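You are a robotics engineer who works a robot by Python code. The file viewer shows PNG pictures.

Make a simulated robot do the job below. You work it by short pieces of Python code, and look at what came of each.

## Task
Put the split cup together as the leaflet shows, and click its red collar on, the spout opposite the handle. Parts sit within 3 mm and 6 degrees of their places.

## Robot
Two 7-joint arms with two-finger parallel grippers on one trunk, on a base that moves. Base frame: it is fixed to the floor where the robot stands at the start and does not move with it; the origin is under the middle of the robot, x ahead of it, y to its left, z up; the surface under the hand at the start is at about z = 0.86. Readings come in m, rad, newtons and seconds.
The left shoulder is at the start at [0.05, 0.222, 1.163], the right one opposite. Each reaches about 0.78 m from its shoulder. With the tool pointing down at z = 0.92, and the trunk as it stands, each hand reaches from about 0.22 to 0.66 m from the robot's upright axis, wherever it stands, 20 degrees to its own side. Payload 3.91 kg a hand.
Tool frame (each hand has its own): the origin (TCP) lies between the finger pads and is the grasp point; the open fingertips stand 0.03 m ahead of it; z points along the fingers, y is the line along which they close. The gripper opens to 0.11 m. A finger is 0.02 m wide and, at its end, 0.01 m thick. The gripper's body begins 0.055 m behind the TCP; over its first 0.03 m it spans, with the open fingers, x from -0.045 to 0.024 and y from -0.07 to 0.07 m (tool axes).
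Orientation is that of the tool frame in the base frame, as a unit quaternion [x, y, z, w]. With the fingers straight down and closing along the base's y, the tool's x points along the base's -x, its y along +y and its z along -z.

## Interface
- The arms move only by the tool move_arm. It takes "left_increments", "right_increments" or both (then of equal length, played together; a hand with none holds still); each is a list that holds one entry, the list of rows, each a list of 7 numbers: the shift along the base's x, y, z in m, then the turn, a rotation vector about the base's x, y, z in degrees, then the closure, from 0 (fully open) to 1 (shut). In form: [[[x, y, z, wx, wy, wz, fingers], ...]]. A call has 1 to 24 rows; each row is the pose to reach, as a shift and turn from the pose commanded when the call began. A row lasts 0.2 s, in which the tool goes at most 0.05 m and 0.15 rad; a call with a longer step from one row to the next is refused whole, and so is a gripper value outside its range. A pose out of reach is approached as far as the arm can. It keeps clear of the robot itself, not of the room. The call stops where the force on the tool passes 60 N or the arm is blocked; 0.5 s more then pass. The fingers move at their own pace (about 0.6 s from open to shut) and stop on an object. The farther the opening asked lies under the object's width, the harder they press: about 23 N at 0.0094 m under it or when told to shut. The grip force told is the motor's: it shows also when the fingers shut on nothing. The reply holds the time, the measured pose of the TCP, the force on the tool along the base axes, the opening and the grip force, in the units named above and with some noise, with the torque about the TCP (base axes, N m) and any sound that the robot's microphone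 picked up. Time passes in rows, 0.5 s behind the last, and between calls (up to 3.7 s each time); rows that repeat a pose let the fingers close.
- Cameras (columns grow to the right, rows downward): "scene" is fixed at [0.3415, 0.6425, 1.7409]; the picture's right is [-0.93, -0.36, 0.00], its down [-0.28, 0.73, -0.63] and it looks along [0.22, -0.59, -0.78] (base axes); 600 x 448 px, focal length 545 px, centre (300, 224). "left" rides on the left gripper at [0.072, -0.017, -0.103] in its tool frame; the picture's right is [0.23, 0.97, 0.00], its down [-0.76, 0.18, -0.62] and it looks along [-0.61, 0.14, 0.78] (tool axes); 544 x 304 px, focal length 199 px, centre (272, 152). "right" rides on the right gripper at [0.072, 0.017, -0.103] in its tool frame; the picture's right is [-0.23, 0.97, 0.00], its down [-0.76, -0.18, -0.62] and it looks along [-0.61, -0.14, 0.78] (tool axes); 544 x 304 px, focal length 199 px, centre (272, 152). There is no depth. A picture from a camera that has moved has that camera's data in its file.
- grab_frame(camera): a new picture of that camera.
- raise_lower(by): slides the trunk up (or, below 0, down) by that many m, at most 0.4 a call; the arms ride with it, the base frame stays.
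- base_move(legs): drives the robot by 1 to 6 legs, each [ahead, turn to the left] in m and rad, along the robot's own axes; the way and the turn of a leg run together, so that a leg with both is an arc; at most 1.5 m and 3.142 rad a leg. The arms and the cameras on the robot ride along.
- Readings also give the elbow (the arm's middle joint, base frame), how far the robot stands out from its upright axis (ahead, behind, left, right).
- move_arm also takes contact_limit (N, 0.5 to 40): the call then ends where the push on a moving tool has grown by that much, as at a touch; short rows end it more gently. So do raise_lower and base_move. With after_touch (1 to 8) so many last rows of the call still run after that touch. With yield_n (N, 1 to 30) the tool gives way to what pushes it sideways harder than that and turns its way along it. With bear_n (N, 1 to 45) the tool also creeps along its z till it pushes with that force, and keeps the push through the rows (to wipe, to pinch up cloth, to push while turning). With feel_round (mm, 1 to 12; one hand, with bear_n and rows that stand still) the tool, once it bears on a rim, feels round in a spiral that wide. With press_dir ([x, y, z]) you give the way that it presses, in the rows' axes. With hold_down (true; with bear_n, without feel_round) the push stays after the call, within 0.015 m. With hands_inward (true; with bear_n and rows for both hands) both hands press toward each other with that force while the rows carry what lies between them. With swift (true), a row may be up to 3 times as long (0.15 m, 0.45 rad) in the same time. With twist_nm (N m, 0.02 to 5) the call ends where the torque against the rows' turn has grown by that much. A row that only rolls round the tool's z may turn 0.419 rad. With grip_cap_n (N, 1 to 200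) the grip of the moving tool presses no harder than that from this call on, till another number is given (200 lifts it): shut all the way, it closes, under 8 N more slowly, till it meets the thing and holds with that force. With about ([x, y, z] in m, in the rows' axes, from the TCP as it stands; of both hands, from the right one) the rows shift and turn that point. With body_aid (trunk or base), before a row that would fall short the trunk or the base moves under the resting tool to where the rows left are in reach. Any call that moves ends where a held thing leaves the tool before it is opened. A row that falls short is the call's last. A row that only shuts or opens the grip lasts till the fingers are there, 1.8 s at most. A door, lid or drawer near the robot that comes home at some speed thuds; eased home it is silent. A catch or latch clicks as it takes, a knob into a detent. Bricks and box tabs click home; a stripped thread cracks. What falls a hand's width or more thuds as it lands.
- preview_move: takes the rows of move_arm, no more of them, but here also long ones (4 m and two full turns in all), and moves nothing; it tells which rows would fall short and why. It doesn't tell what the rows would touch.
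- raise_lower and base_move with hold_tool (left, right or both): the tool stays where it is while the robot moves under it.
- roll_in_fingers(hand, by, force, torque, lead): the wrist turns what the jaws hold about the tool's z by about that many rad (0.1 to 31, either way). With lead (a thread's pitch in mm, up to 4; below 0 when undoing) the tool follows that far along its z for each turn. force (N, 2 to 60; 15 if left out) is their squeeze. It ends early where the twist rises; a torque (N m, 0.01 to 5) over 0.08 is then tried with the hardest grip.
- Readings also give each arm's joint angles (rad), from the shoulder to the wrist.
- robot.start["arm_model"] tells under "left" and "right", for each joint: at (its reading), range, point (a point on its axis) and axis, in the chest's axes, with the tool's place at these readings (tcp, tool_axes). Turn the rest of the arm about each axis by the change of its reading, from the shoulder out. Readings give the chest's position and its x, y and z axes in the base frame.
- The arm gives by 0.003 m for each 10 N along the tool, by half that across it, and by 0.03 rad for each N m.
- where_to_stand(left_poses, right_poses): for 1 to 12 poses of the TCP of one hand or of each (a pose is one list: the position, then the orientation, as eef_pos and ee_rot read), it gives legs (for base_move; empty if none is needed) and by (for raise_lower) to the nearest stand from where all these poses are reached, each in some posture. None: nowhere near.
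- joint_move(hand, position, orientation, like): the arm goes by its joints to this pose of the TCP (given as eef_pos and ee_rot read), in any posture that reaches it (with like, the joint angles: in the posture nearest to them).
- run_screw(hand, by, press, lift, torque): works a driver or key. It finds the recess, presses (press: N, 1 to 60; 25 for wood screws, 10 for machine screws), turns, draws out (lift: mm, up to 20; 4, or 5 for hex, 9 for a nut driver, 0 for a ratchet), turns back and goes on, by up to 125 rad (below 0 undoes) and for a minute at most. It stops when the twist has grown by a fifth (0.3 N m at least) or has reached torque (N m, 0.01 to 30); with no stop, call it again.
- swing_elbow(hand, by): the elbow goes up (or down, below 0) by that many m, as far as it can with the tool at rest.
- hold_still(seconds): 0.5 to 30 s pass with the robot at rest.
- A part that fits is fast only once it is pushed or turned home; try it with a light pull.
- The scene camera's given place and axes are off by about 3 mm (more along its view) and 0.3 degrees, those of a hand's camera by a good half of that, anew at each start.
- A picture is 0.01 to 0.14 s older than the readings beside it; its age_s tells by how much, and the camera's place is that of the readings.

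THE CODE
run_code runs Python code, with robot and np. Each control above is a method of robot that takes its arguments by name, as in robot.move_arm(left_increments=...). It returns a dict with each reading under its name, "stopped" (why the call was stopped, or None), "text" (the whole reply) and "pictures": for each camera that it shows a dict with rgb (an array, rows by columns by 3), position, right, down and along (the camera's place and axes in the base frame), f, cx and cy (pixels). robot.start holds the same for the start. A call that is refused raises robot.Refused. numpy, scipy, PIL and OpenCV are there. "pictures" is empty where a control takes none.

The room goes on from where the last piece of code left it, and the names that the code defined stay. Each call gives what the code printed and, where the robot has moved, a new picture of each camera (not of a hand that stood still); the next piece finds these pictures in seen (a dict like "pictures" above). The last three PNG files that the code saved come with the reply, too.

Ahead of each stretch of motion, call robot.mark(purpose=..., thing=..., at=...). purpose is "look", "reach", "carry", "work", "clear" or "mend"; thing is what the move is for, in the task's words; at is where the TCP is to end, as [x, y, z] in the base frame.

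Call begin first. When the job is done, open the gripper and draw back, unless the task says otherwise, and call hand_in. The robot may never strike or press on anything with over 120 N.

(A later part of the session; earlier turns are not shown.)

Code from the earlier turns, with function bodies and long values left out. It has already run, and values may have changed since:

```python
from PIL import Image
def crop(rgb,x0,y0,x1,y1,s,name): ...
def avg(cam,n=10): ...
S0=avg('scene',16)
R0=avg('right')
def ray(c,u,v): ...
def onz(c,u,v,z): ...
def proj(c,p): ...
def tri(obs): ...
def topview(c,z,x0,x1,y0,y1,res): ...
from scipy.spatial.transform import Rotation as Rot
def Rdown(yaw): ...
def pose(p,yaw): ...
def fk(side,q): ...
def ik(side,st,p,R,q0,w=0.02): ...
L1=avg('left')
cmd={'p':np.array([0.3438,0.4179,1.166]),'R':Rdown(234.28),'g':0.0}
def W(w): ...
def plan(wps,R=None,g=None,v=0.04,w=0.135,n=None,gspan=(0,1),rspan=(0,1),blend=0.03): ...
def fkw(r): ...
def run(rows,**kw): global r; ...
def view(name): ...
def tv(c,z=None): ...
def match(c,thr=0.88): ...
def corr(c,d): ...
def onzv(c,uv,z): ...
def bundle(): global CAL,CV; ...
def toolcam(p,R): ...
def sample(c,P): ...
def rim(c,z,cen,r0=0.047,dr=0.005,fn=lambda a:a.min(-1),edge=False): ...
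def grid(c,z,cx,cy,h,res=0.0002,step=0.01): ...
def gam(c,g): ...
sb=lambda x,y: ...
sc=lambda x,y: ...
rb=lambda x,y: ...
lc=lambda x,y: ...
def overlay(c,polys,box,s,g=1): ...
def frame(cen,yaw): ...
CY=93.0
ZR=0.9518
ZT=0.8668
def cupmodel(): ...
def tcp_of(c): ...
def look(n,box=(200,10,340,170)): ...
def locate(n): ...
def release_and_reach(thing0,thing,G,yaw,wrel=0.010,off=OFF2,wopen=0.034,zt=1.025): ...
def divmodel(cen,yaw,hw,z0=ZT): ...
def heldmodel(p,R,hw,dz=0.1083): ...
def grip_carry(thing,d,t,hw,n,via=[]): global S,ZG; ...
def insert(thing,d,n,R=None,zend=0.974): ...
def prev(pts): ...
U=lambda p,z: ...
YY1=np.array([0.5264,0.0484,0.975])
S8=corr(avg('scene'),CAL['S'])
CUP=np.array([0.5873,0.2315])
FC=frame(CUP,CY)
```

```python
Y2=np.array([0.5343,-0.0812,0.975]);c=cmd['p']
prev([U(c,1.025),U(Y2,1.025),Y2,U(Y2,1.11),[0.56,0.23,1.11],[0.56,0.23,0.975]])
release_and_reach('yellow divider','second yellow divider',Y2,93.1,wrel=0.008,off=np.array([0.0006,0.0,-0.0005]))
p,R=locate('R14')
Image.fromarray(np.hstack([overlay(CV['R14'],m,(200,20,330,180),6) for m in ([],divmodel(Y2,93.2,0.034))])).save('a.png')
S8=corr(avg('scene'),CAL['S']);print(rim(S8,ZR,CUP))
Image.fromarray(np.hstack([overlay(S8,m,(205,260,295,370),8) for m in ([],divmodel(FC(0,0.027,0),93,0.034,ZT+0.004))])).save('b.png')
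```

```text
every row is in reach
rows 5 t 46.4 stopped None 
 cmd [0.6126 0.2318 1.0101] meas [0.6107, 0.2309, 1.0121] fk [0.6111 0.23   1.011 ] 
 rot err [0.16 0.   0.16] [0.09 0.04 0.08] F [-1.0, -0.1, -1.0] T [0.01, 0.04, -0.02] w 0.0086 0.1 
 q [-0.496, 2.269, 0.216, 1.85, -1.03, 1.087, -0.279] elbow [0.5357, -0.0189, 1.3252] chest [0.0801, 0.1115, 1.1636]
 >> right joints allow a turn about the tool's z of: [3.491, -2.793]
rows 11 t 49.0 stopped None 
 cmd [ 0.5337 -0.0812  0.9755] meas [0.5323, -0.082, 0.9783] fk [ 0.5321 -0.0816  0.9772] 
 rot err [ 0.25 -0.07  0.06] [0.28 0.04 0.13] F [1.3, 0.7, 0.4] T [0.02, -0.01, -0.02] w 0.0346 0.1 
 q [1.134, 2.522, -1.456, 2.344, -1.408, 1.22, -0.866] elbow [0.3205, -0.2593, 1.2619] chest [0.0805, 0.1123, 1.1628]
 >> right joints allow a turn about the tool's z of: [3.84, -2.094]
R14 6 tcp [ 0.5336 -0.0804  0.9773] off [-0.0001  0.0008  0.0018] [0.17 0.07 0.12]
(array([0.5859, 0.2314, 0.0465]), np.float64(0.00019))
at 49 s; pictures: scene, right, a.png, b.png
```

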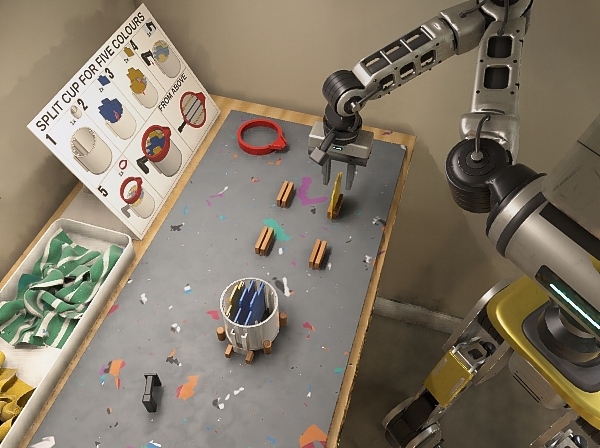

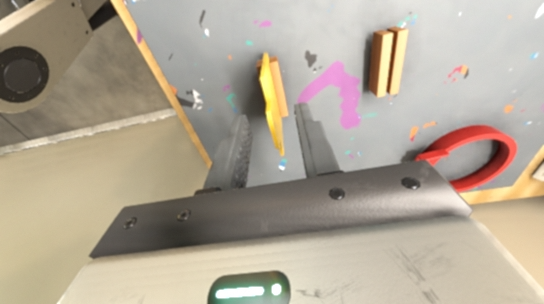

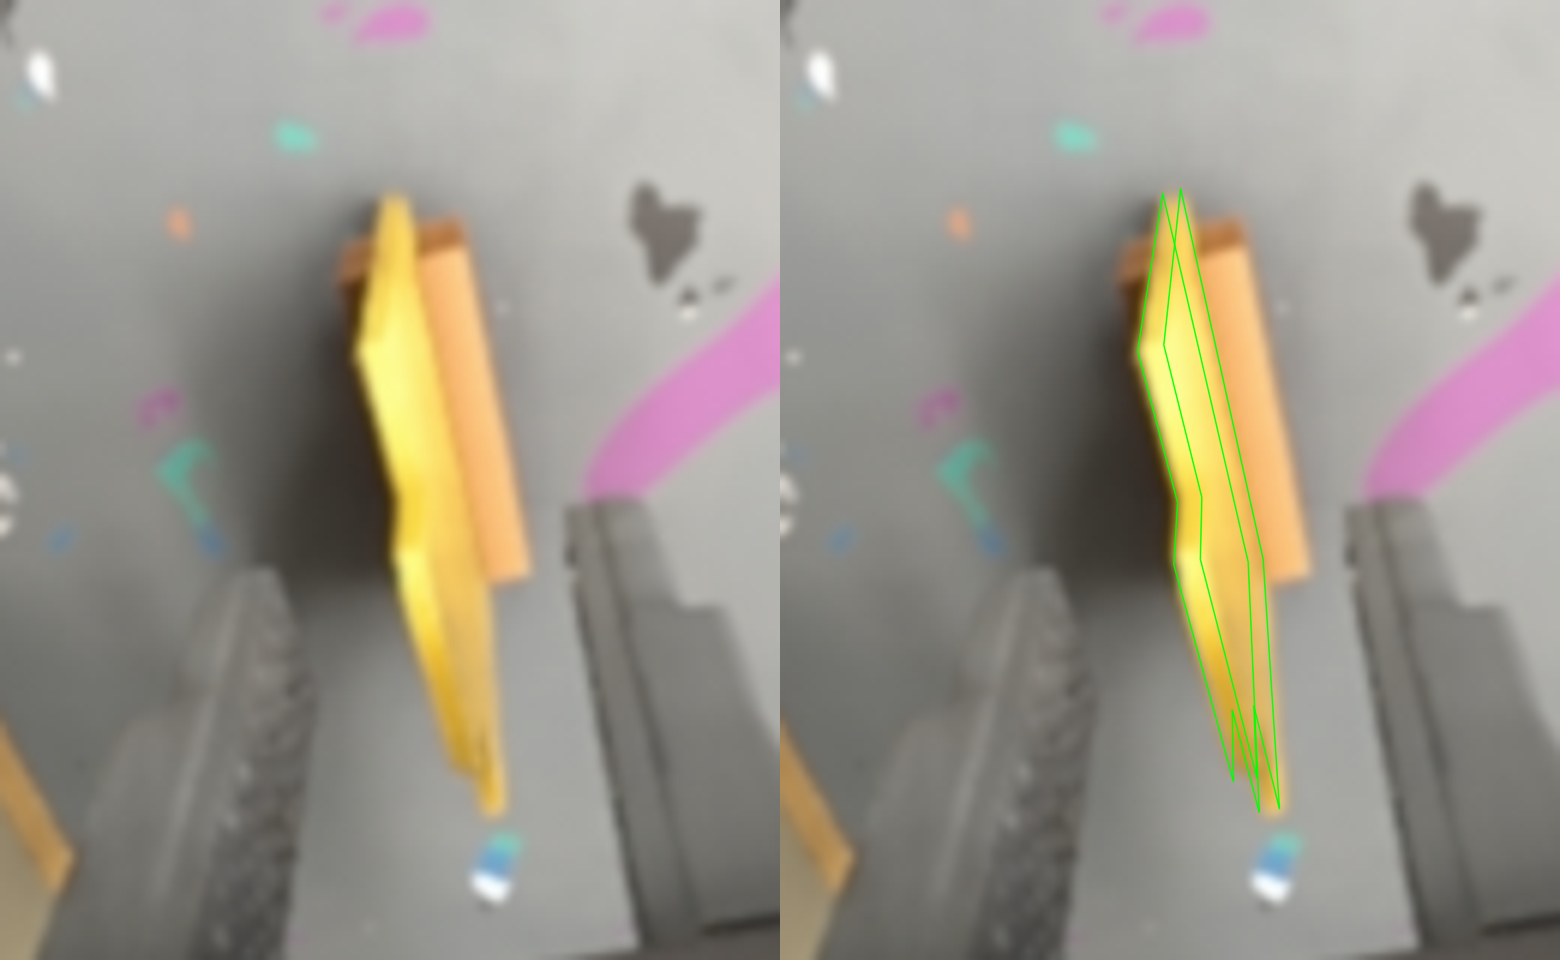

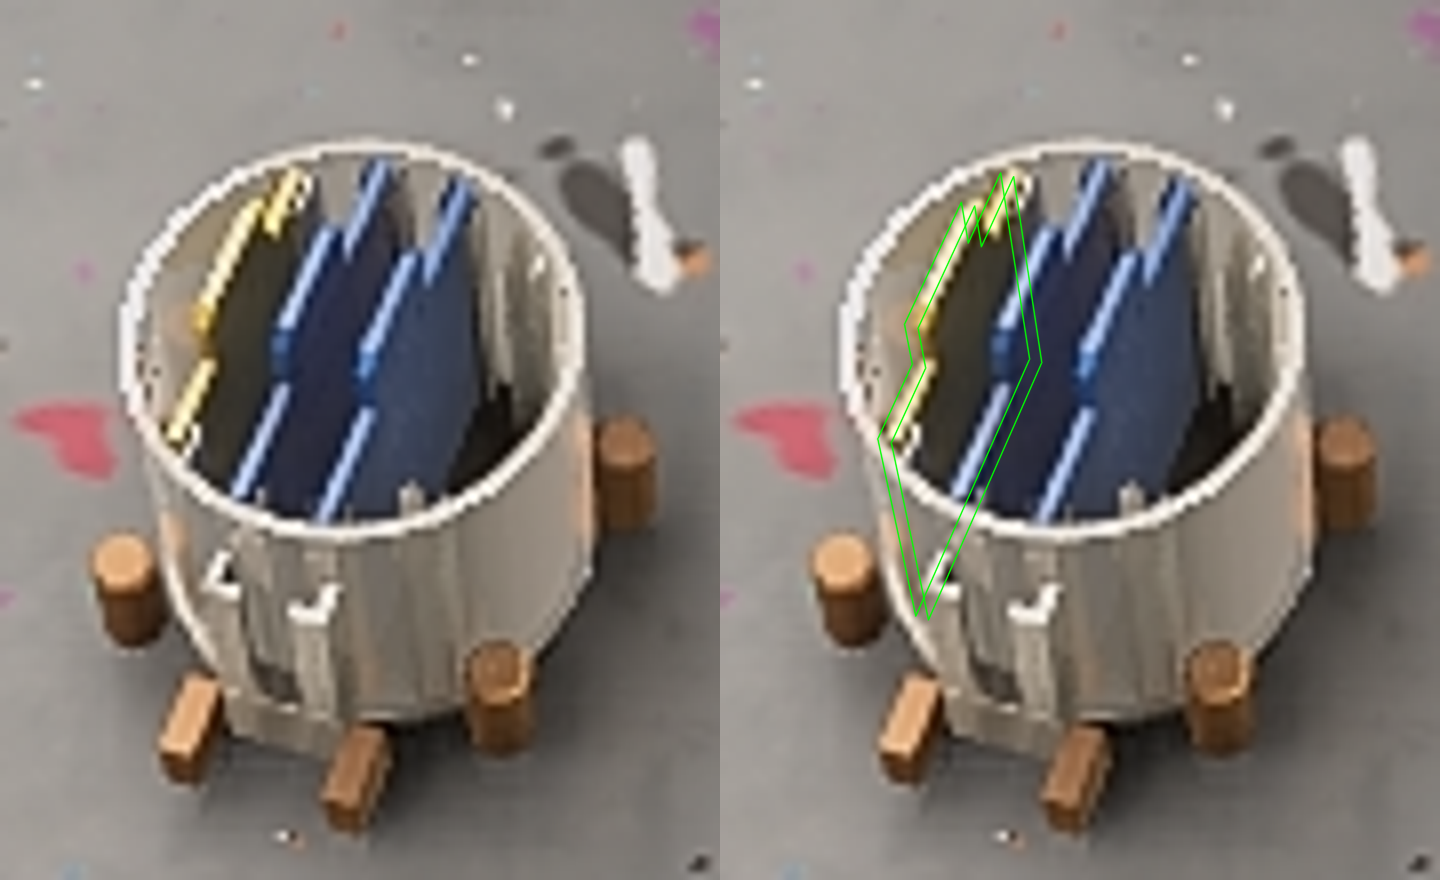

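```python
CUP=np.array([0.5859,0.2316]);FC=frame(CUP,CY);OFFC=np.array([0.0008,0.001,-0.0007])
grip_carry('second yellow divider',[0.0,-0.0008,-0.002],-0.027,0.034,'R15')
```

```text
rows 3 t 50.0 stopped None 
 cmd [ 0.5337 -0.082   0.9735] meas [0.5324, -0.0834, 0.9747] fk [ 0.5319 -0.0826  0.9747] 
 rot err [ 0.25 -0.07  0.14] [ 0.25 -0.02  0.13] F [0.6, -1.0, -0.2] T [-0.03, -0.07, 0.0] w 0.0023 22.8 
 q [1.134, 2.522, -1.468, 2.344, -1.417, 1.211, -0.867] elbow [0.3205, -0.2593, 1.2619] chest [0.0805, 0.1124, 1.1629]
 >> right joints allow a turn about the tool's z of: [3.84, -2.094]
rows 15 t 53.6 stopped None 
 cmd [0.5581 0.2292 1.0687] meas [0.5572, 0.2293, 1.0696] fk [0.557  0.2298 1.0689] 
 rot err [0.16 0.   0.08] [0.09 0.05 0.08] F [0.0, -0.5, -0.3] T [0.0, -0.03, 0.0] w 0.0023 23.1 
 q [-0.354, 2.197, 0.377, 1.997, -1.045, 1.3, -0.093] elbow [0.5295, -0.0497, 1.3243] chest [0.0804, 0.1124, 1.1631]
 >> right joints allow a turn about the tool's z of: [3.316, -2.967]
R15 6 tcp [0.5582 0.2307 1.0693] off [0.0001 0.0015 0.0006] [ 0.1  -0.09 -0.04]
cup (array([0.5859, 0.2312, 0.0466]), np.float64(0.0002)) (array([0.5859, 0.2312, 0.0466]), np.float64(0.0002)) slot [0.5589 0.2302 0.    ] bottom [0.5591 0.2309 0.961 ] top [0.559  0.2308 1.0393]
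at 54 s; pictures: scene, right, b.png, c.png
```

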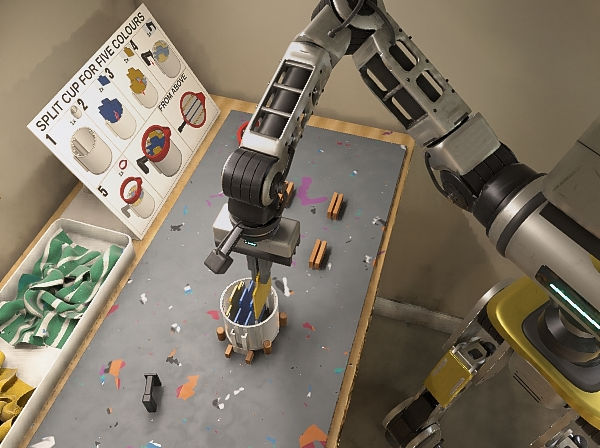

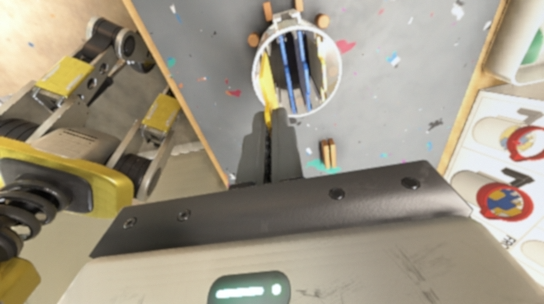

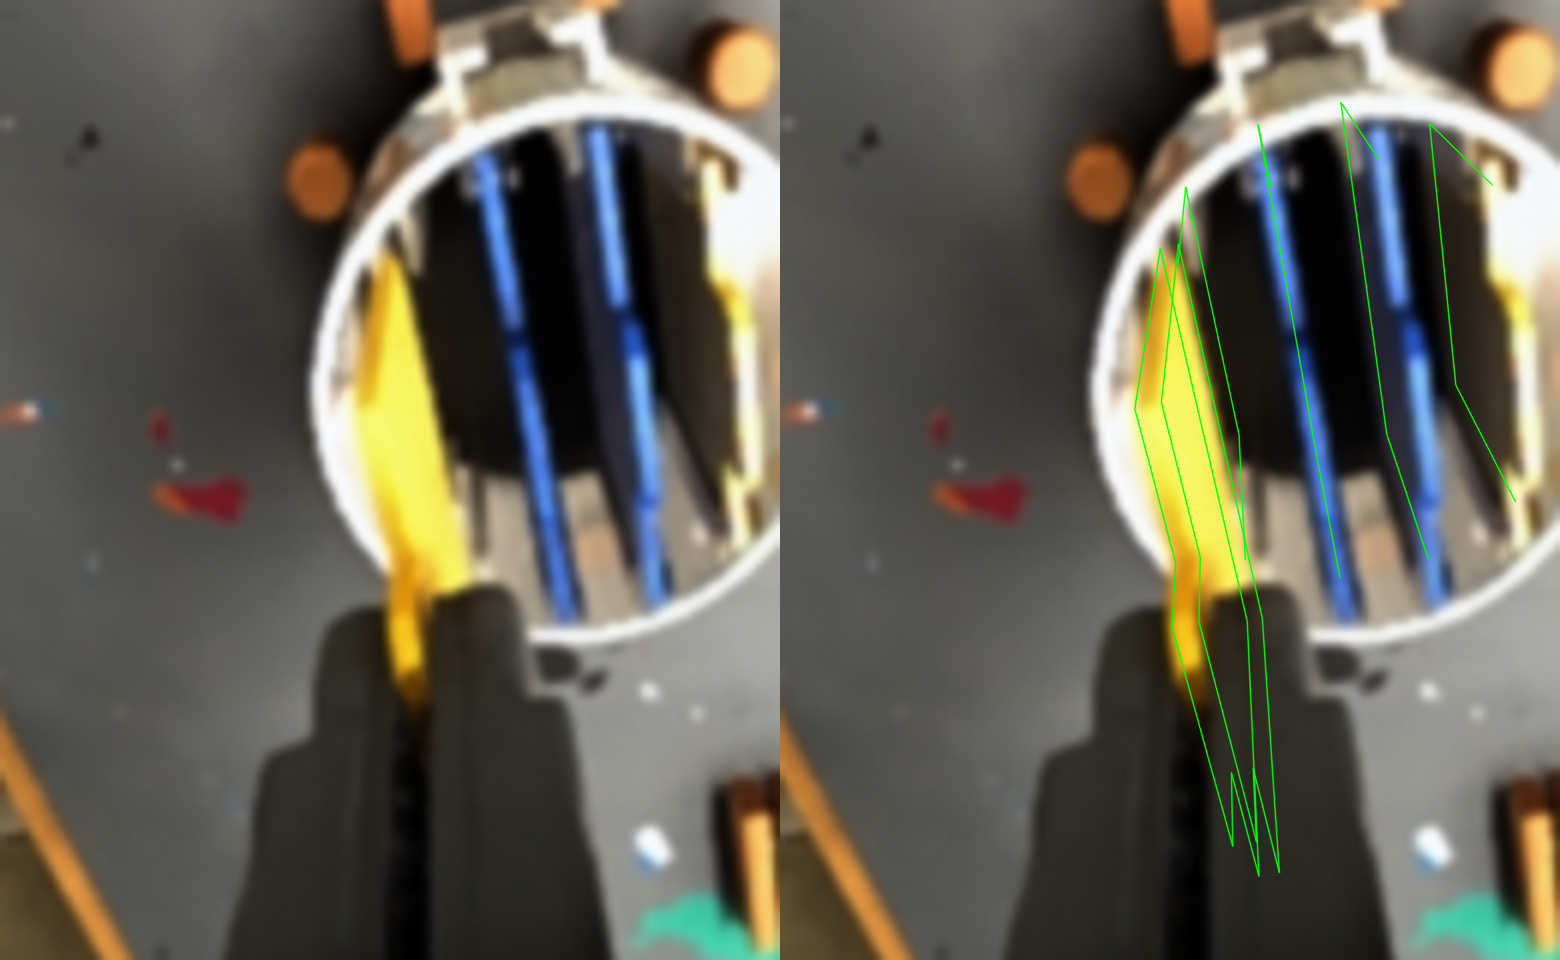

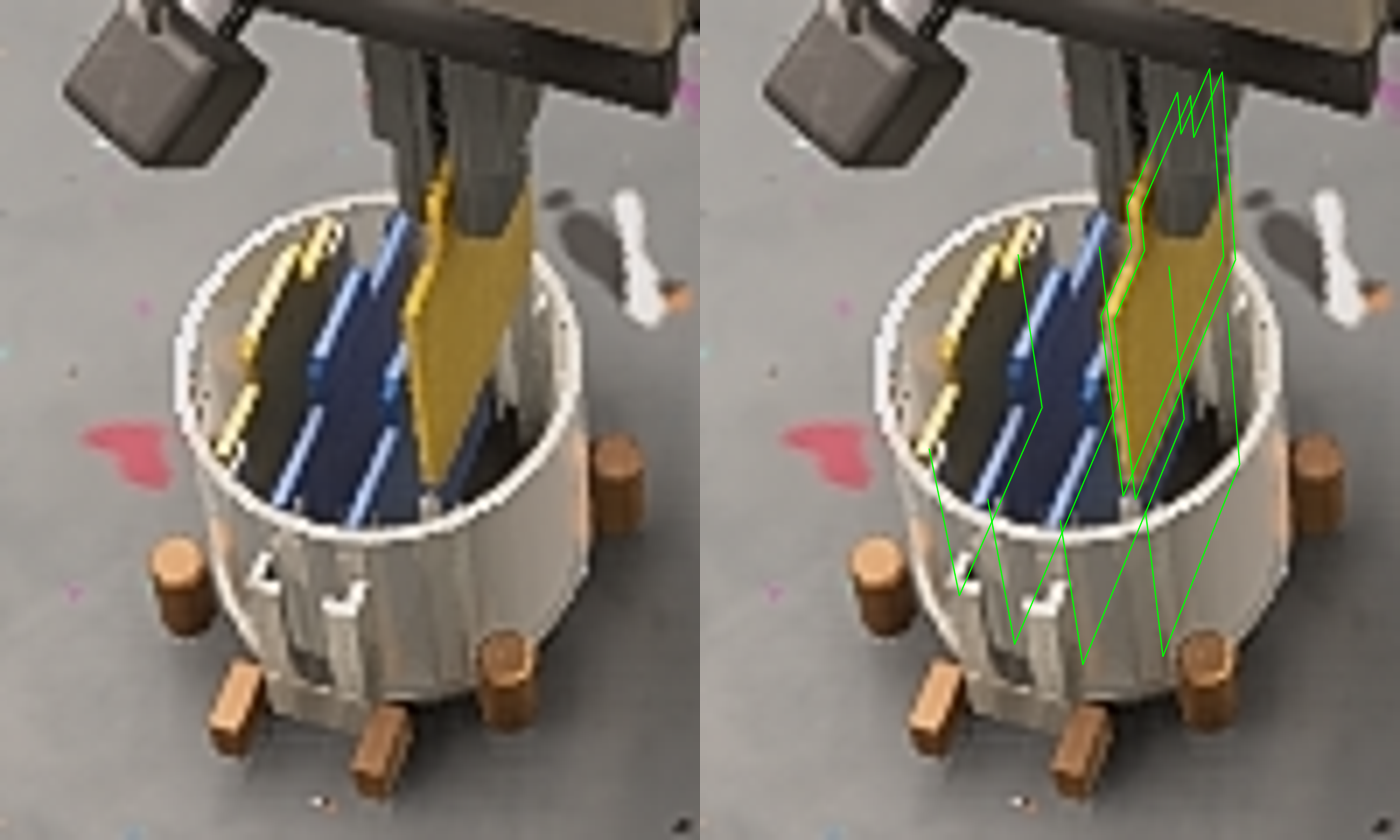

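```python
insert('second yellow divider',[0.0004,-0.0001],'R16')
crop(255*(S0['rgb']/255)**0.6,132,366,172,420,18,'b.png')
crop(255*(R0['rgb']/255)**0.6,462,115,522,155,18,'c.png')
```

```text
every row is in reach
rows 10 t 58.1 stopped stopped in row 10 (right hand): the force on the tool changed by as much as was asked; the commanded pose now lies on the row's line, as far along as the tool got 
 cmd [0.5585 0.2291 0.974 ] meas [0.5571, 0.2276, 0.978] fk [0.5566 0.2286 0.9786] 
 rot err [ 0.17 -0.16  0.08] [ 0.13 -0.05  0.08] F [0.6, -0.6, 1.8] T [-0.03, 0.03, -0.01] w 0.0023 22.9 
 q [-0.555, 2.194, 0.304, 2.058, -1.22, 1.052, -0.014] elbow [0.5462, -0.0286, 1.3056] chest [0.0803, 0.1123, 1.1631]
 >> right joints allow a turn about the tool's z of: [3.142, -2.967]
 >> stopped in row 10 (right hand): the force on the tool changed by as much as was asked; the commanded pose now lies on the row's line, as far along as the tool got
above grasp height 0.0038840743103912834
at 58 s; pictures: scene, right, a.png, b.png, c.png
```

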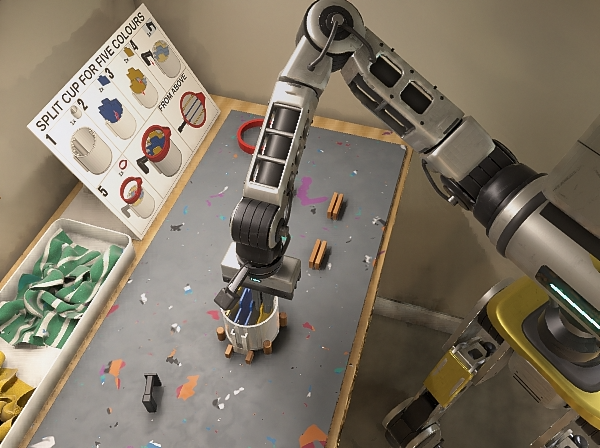

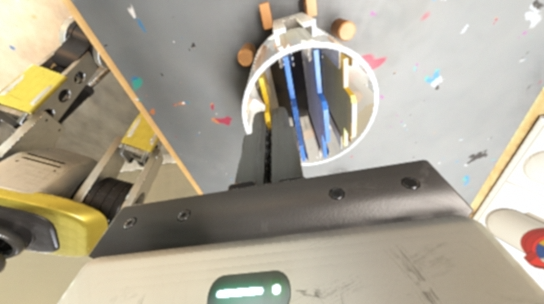

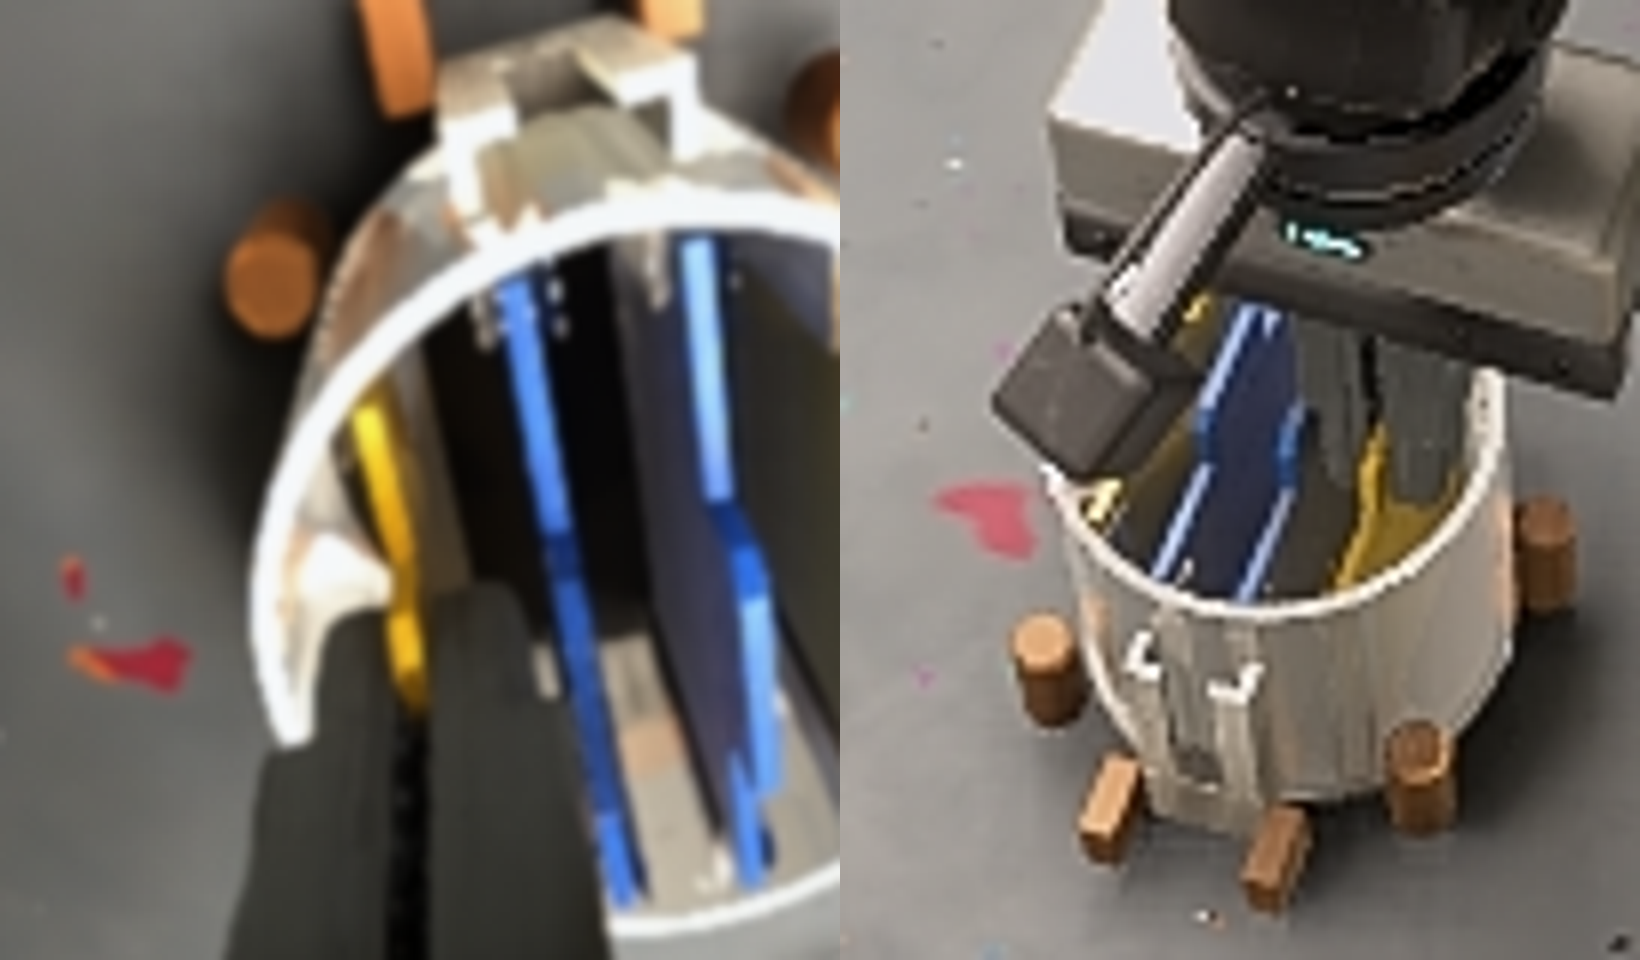

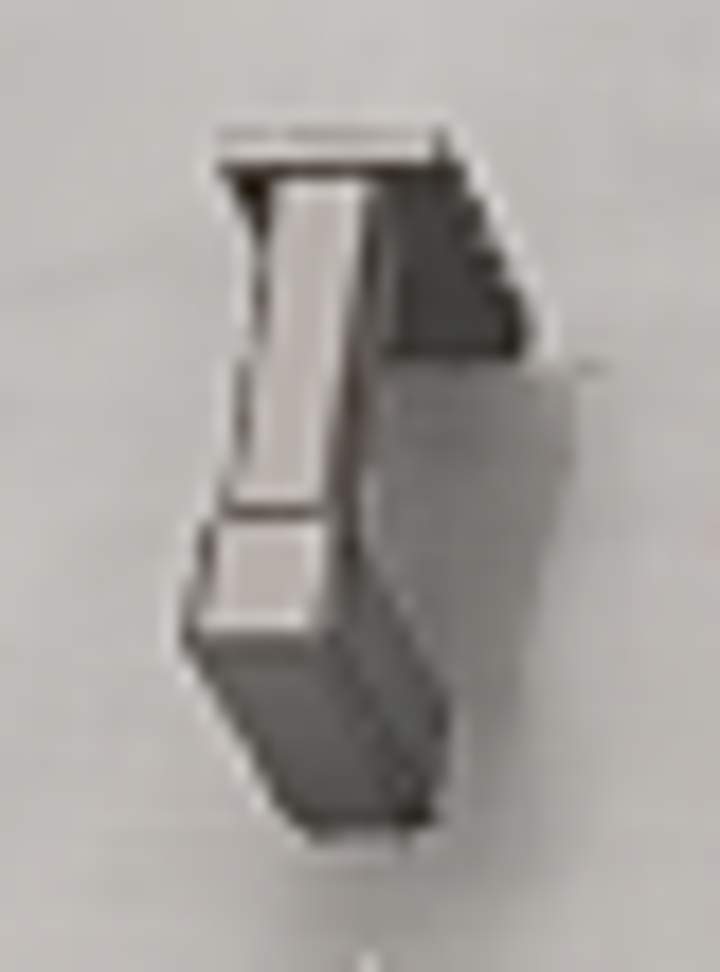

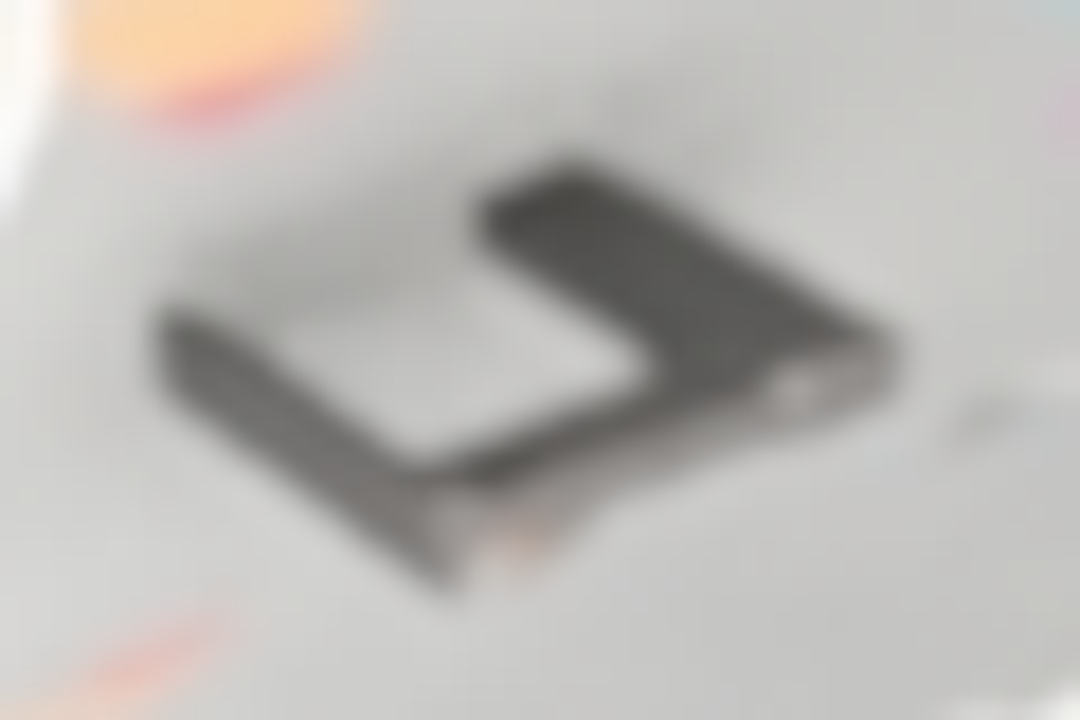

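```python
s_=lambda x,y:(CV['S0'],132+x/18,366+y/18);r_=lambda x,y:(CV['R0'],462+x/18,115+y/18)
for n,o in dict(plTopFar=[s_(220,135),r_(450,600)],plTopNear=[s_(445,160),r_(410,470)],plBotNear=[s_(530,355),r_(185,300)],grTopFar=[s_(185,635),r_(900,385)],grTopNear=[s_(330,640),r_(885,325)],grBotNear=[s_(435,830),r_(575,150)]).items():print(n,*tri(o))
print(onz(*s_(530,357),ZT),onz(*s_(435,830),ZT),onz(*s_(305,830),ZT),onz(*s_(452,715),ZT))
for z in (0.912,0.917):print(z,[onz(*s_(*u),z)[:2] for u in [(218,148),(445,148),(320,180),(278,510),(260,635)]])
p,R=locate('R16')
print(rim(CV['R16'],ZR,CUP))
Image.fromarray(np.vstack([np.hstack([grid(gam(CV[n],3),0.932,0.583,0.282,0.025,0.0001,0.005) for n in ns]) for ns in (('R2','R7','R16'),('S0','R12','R15'))])).save('a.png')
```

```text
plTopFar [0.6997 0.3917 0.9134] [array([0.2, 0.2]), array([-0.1,  0.2])]
plTopNear [0.6821 0.3849 0.9076] [array([0.2, 0.3]), array([-0.1,  0.2])]
plBotNear [0.6814 0.3868 0.8697] [array([-0., -0.]), array([ 0., -0.])]
grTopFar [0.6784 0.4322 0.9118] [array([0.7, 0.8]), array([-0.3,  0.7])]
grTopNear [0.6681 0.4274 0.9106] [array([0.2, 0.3]), array([-0.1,  0.2])]
grBotNear [0.6681 0.4279 0.8683] [array([-0.2, -0.2]), array([ 0.1, -0.2])]
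[0.6824 0.3861 0.8668] [0.6683 0.4276 0.8668] [0.6791 0.4318 0.8668] [0.6721 0.418  0.8668]
0.912 [array([0.7003, 0.3922]), array([0.6814, 0.3851]), array([0.6903, 0.3916]), array([0.6782, 0.4191]), array([0.6739, 0.4293])]
0.917 [array([0.6981, 0.3937]), array([0.6794, 0.3866]), array([0.6882, 0.3931]), array([0.6761, 0.4204]), array([0.6719, 0.4305])]
R16 6 tcp [0.5577 0.2297 0.9788] off [-0.0009  0.0006  0.0001] [ 0.   -0.17  0.04]
(array([0.5855, 0.2315, 0.0469]), np.float64(0.00011))
at 58 s; pictures: a.png
```

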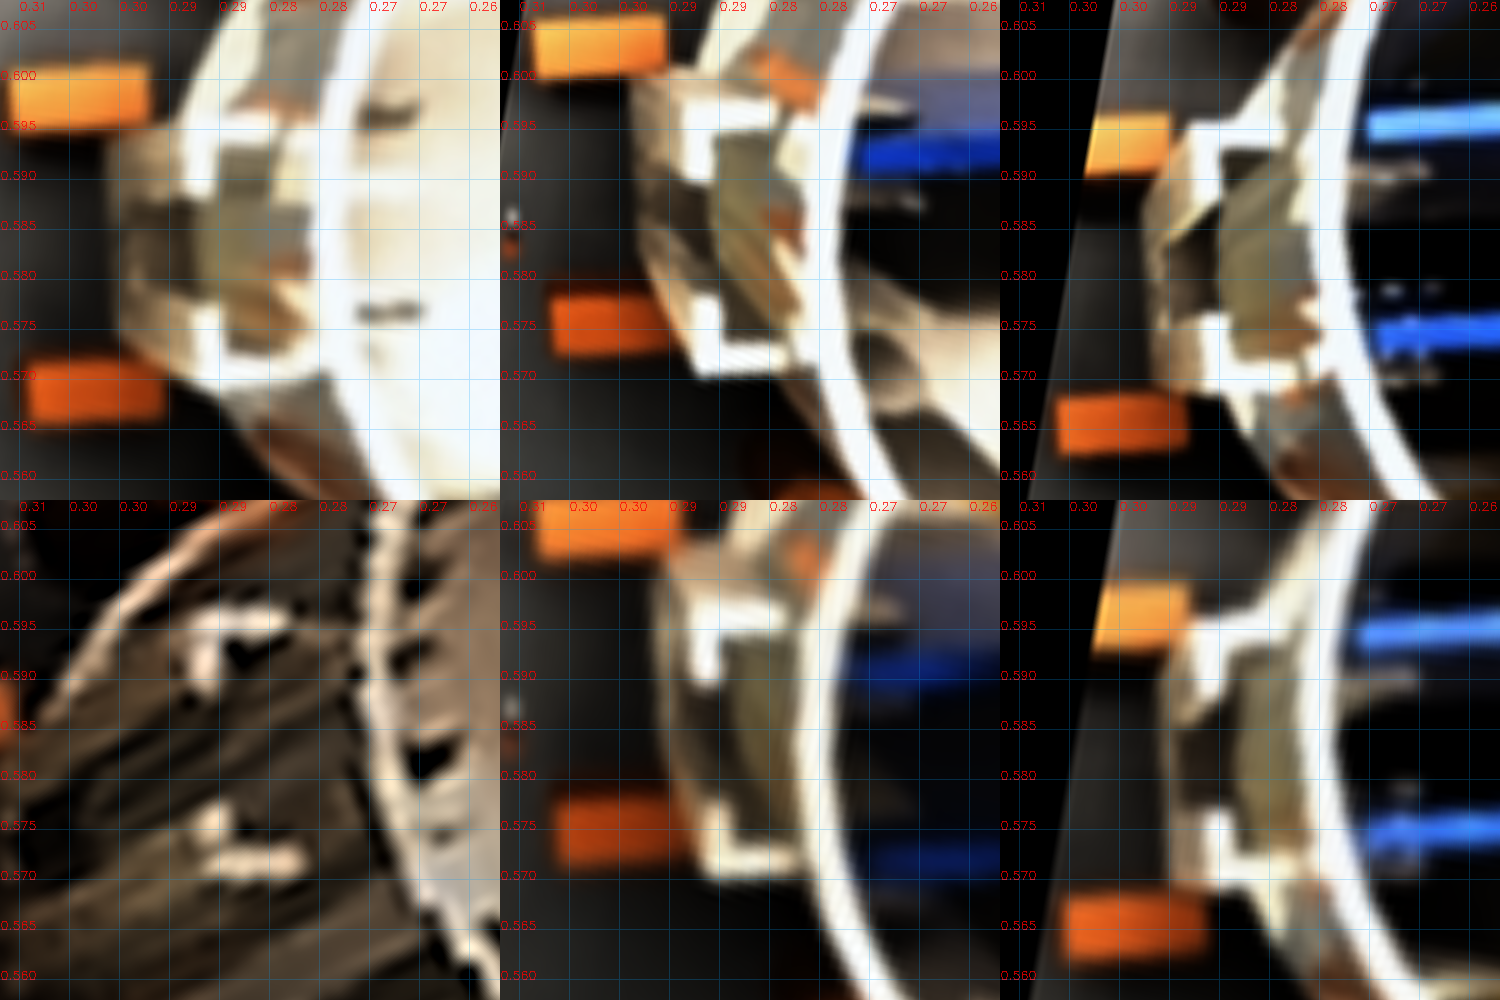

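```python
HP=np.array([0.6912,0.3884]);HY=112.6;FH=frame(HP,HY)
def box(F,s0,s1,t,z0,z1):
    o=[[F(s0,-t,z),F(s1,-t,z),F(s1,t,z),F(s0,t,z),F(s0,-t,z)] for z in (z0,z1)]
    return o+[[F(s,u,z0),F(s,u,z1)] for s in (s0,s1) for u in (-t,t)]
def hmodel(F,z0=ZT,H=0.044): return box(F,-.0015,.0015,.01,z0,z0+H)+box(F,.033,.045,.006,z0,z0+H)+box(F,.0015,.033,.0045,z0+H,z0+H)
G=FH(0.0195,0,0.927);c=cmd['p']
prev([U(c,1.02),[0.62,0.32,1.02,10],U(G,0.99)+[19.6],[*G,19.6],U(G,1.01)+[19.6],[0.582,0.302,1.0,0],[0.582,0.302,0.945,0]])
wrel=0.008
robot.mark(purpose='clear',thing='second yellow divider',at=(cmd['p']+[0,0,0.03]).tolist())
run([[0,0,0.001,0,0,0,W(wrel)],[0,0,0.001,0,0,0,W(wrel)],[0,0,0.002,0,0,0,W(wrel)],[0,0,0.012,0,0,0,W(wrel)],[0,0,0.03,0,0,0,W(wrel)]])
off=np.array([0,0.0008,0])
robot.mark(purpose='reach',thing='handle',at=G.tolist())
run(plan([cmd['p']+[0.02,0.03,0.012],U(G-off,1.0),G-off],Rdown(HY),W(0.045),gspan=(0.15,0.6),rspan=(0.05,0.75),blend=0.04))
p,R=locate('R17')
Image.fromarray(np.hstack([overlay(CV['R17'],m,(220,50,320,170),8,0.6) for m in ([],hmodel(FH))])).save('a.png')
S8=corr(avg('scene'),CAL['S']);print(rim(S8,ZR,CUP))
Image.fromarray(overlay(S8,[],(100,250,310,430),6)).save('b.png')
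```

```text
right hand would fall short: row 3, 4, 5 (row 3: joint 1, 2 at its end (1 is at the shoulder); short by 0.024 m and 0.035 rad; another posture of the arm reaches the last pose; with body_aid the robot looks for a place from which the rows are in reach)
rows 5 t 59.5 stopped None 
 cmd [0.5585 0.2291 1.0088] meas [0.5579, 0.229, 1.0096] fk [0.5572 0.2287 1.0093] 
 rot err [ 0.17 -0.16  0.08] [ 0.15 -0.07  0.03] F [-0.7, 0.2, 0.4] T [0.03, -0.01, 0.0] w 0.0087 0.1 
 q [-0.471, 2.189, 0.318, 2.049, -1.159, 1.136, -0.044] elbow [0.5391, -0.0364, 1.3118] chest [0.0804, 0.1124, 1.1631]
 >> right joints allow a turn about the tool's z of: [3.316, -2.967]
rows 9 t 61.6 stopped None 
 cmd [0.6837 0.4056 0.927 ] meas [0.668, 0.3885, 0.9991] fk [0.6684 0.3879 0.9998] 
 rot err [-0.13  0.22 -1.25] [-0.2   0.11 -1.14] F [-0.5, 0.6, 0.6] T [0.04, -0.03, 0.02] w 0.0455 0.0 
 q [-1.162, 2.564, 0.799, 1.049, -0.99, 1.318, -0.738] elbow [0.5497, 0.1293, 1.2522] chest [0.0804, 0.1123, 1.1629]
 >> right hand out of reach, approached as far as the arm can: row 7 (row 7: joint 1, 2 at its end (1 is at the shoulder); short by 0.035 m and 0.017 rad)
 >> right joints allow a turn about the tool's z of: [3.665, -2.269]
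R17 9 tcp [0.6697 0.3893 1.0002] off [-0.014  -0.0163  0.0732] [-0.14  0.18 -1.03]
(array([0.5857, 0.2312, 0.0465]), np.float64(0.00015))
at 62 s; pictures: scene, right, a.png, b.png
```

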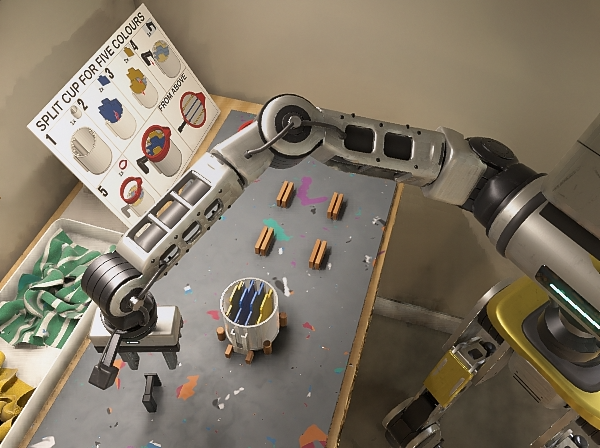

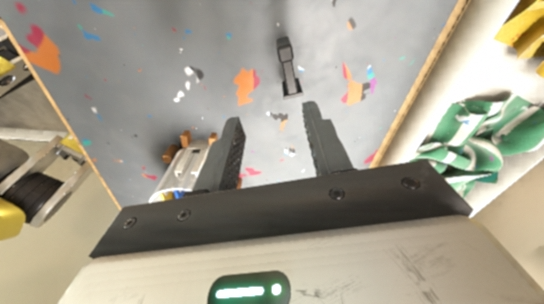

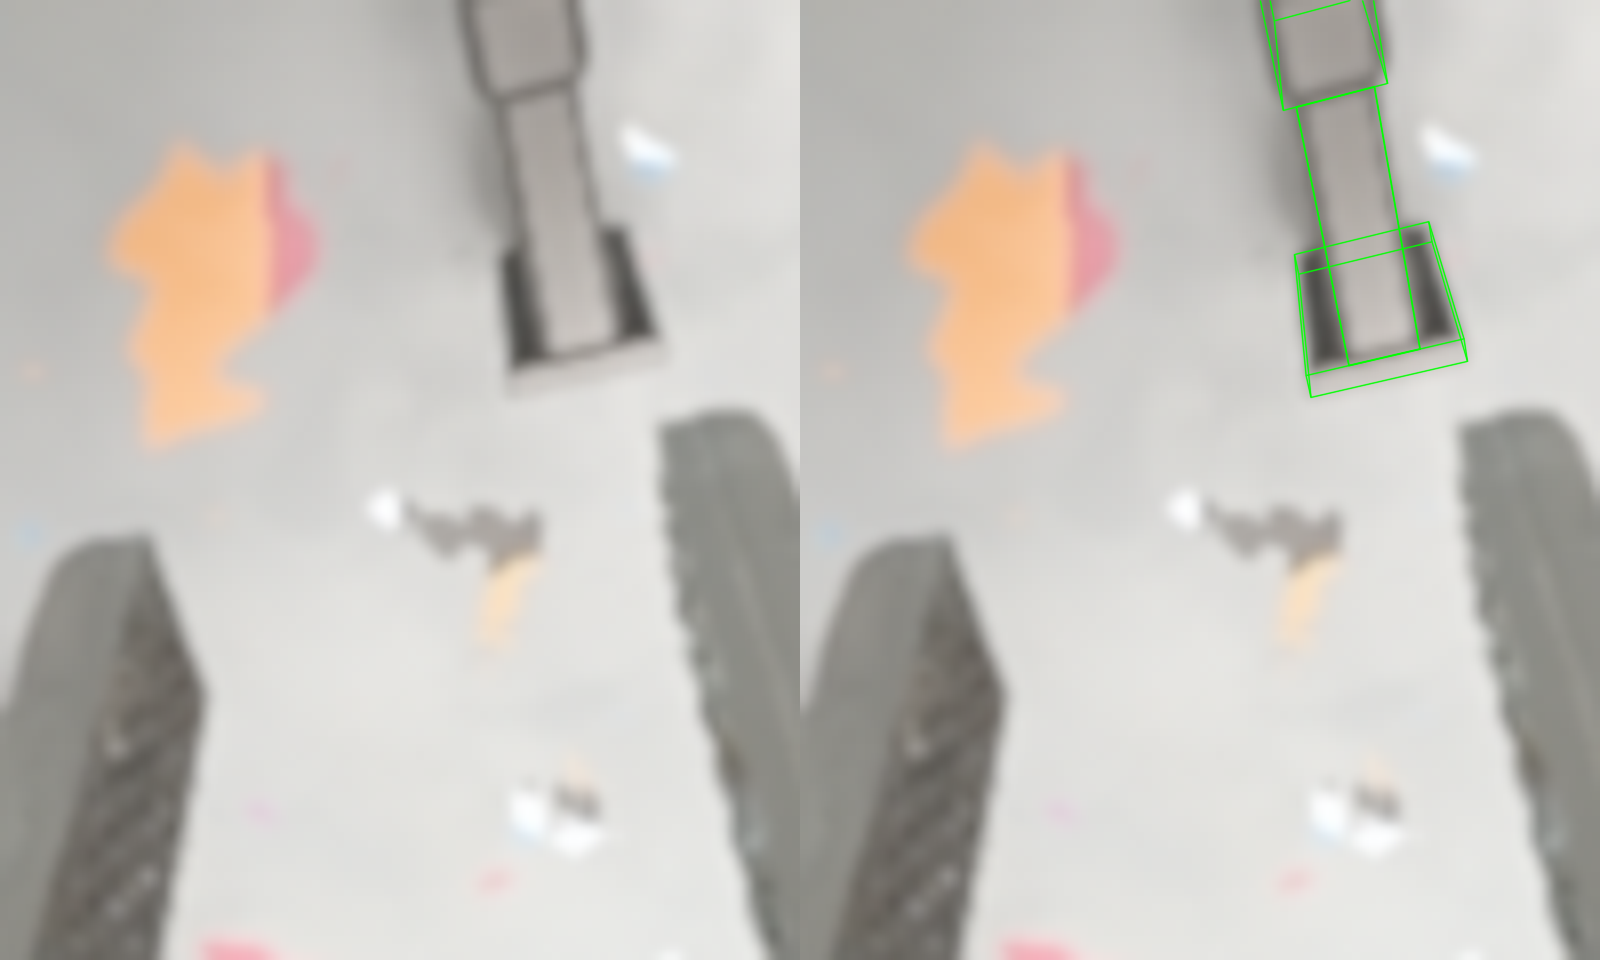

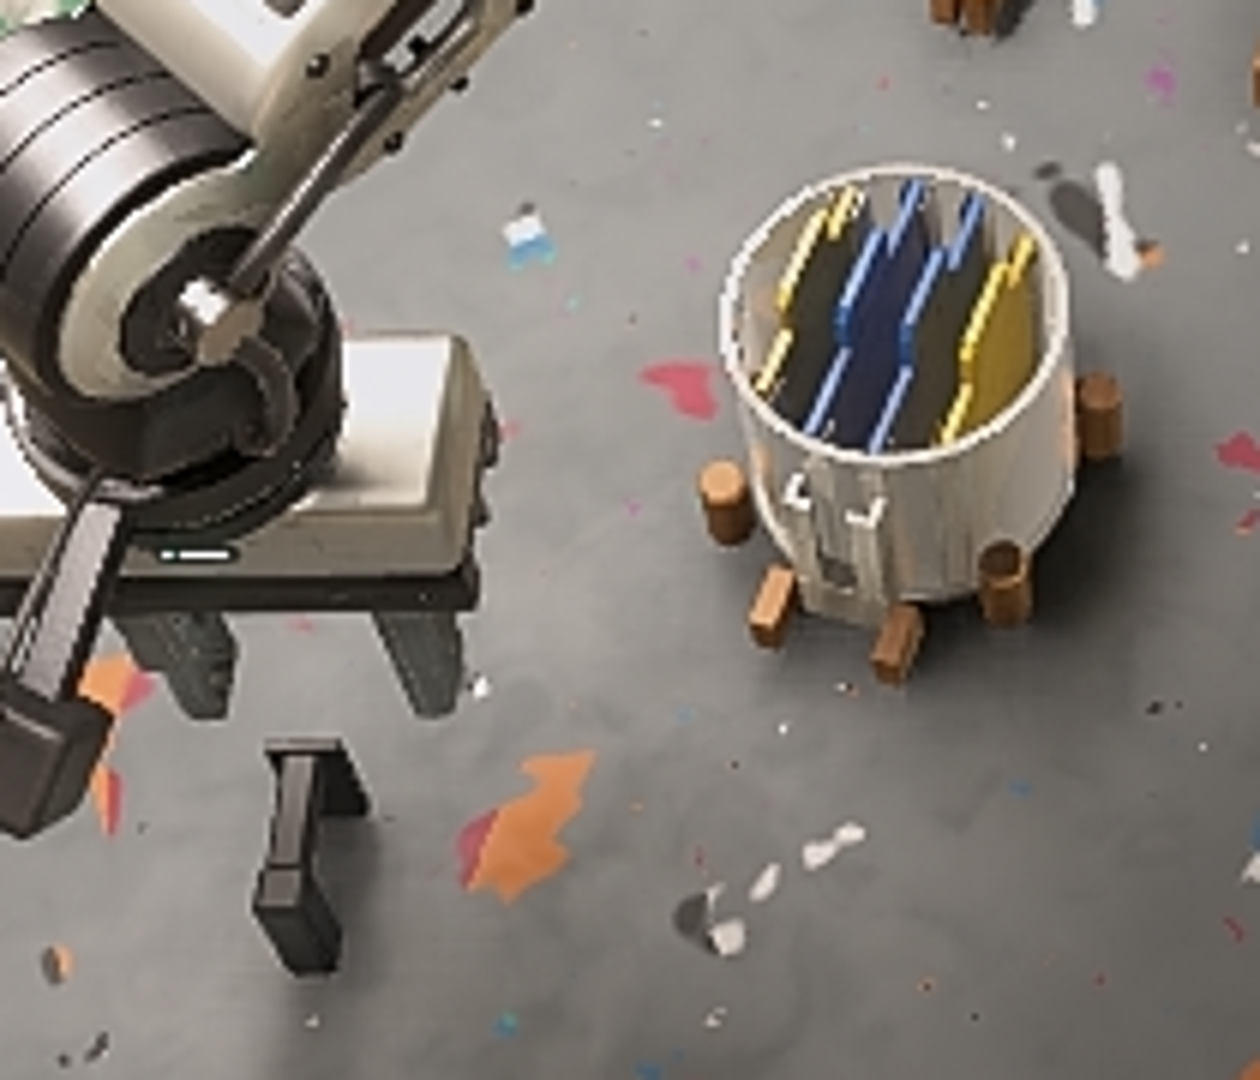

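```python
cmd['p']=np.array([0.6692,0.3886,0.9998]);cmd['R']=Rdown(111.5)
print('wheel',onz(CV['S0'],385,430,0.08),onz(CV['S0'],385,430,0.0))
def tobase(p,dh,dz=0):
    o=np.array([0.0804,0.1123,0]);return Rot.from_euler('z',-dh,degrees=True).apply(np.array(p[:3])-o)+o-[0,0,dz]
for dh,dz in [(10,0),(12,0),(14,0),(16,0),(8,-0.07)]:
    pts=[[0.669,0.389,1.0,111.5],U(G,0.98)+[HY],[*G,HY],U(G,1.0)+[HY],[0.582,0.302,1.0,93],[0.582,0.302,0.945,93],[0.582,0.302,1.03,93],[0.68,0.03,1.04,45],[0.766,-0.218,1.0,-17],[0.766,-0.218,0.90,-17],[0.76,-0.21,1.02,-17],[0.586,0.231,1.03,93],[0.586,0.231,0.97,93]]
    print(dh,dz,end=' ');prev([[*tobase(p,dh,dz),p[3]-dh-111.5] for p in pts])
```

```text
wheel [0.295  0.0389 0.08  ] [0.2928 0.0099 0.    ]
10 0 every row is in reach
12 0 every row is in reach
14 0 every row is in reach
16 0 every row is in reach
8 -0.07 right hand would fall short: row 8 (row 8: joint 6 at its end (1 is at the shoulder); short by 0.167 m and 0.471 rad; another posture of the arm reaches the last pose; with body_aid the robot looks for a place from which the rows are in reach)
at 62 s; pictures: scene
```

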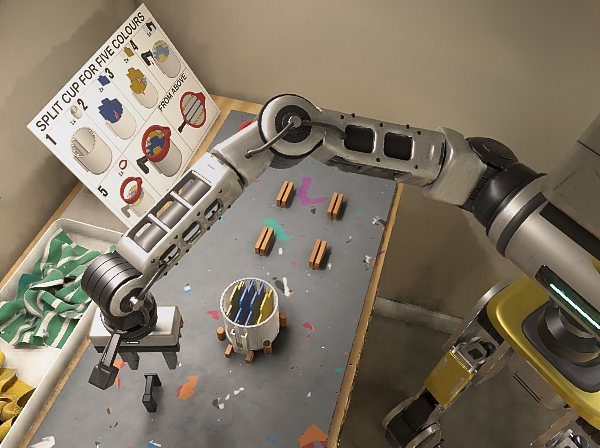

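```python
print(onz(L1,460,195,0))
robot.mark(purpose='mend',thing='handle',at=cmd['p'].tolist())
r=robot.base_move(legs=[[0.0,0.227]],hold_tool='right')
print(r['text']);print(fkw(r)[0],np.degrees((fkw(r)[1]*cmd['R'].inv()).as_rotvec()))
p,R=locate('R18')
Image.fromarray(np.hstack([overlay(CV['R18'],m,(245,20,335,120),9,0.6) for m in ([],hmodel(FH))])).save('a.png')
```

```text
[-1.0959  2.6221  0.    ]
t: 64.3
left_eef_pos: [-0.0729, 0.5648, 1.1367]
left_ee_rot: [-0.554, 0.832, -0.001, 0.001]
left_wrist_force: [0.6, -0.8, -0.6]
left_torque: [0.02, -0.04, -0.02]
left_gripper_width: 0.1097
left_gripper_force: 0.1
left_joint angles: [-0.288, 2.121, 0.569, 1.951, 2.142, -1.571, 0.62]
left_elbow: [-0.3096, 0.3996, 1.3172]
right_eef_pos: [0.6704, 0.3861, 1.0001]
right_ee_rot: [0.563, 0.826, 0.001, 0.002]
right_wrist_force: [-0.4, 0.6, 0.2]
right_torque: [0.02, -0.02, -0.03]
right_gripper_width: 0.0455
right_gripper_force: 0.1
right_joint angles: [-0.908, 2.187, 0.602, 1.349, -1.115, 1.29, -0.625]
right_elbow: [0.5838, 0.1221, 1.2611]
trunk travel left (down, up): [-0.405, 0.078]
robot x, y, heading: [0.079, 0.1113, 1.166]
stands out: [0.572, 0.293, 0.545, 0.527]
chest position: [0.0804, 0.1125, 1.1629]
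chest axes: [[0.3886, 0.9214, -0.0002], [-0.9214, 0.3886, 0.0], [0.0, 0.0002, 1.0]]
[0.6698 0.3866 0.9997] [-0.1463 -0.2602 -0.1012]
R18 9 tcp [0.6707 0.3882 1.0006] off [ 0.0015 -0.0004  0.0008] [-0.09 -0.19 -0.17]
at 64 s; pictures: scene, left, a.png
```

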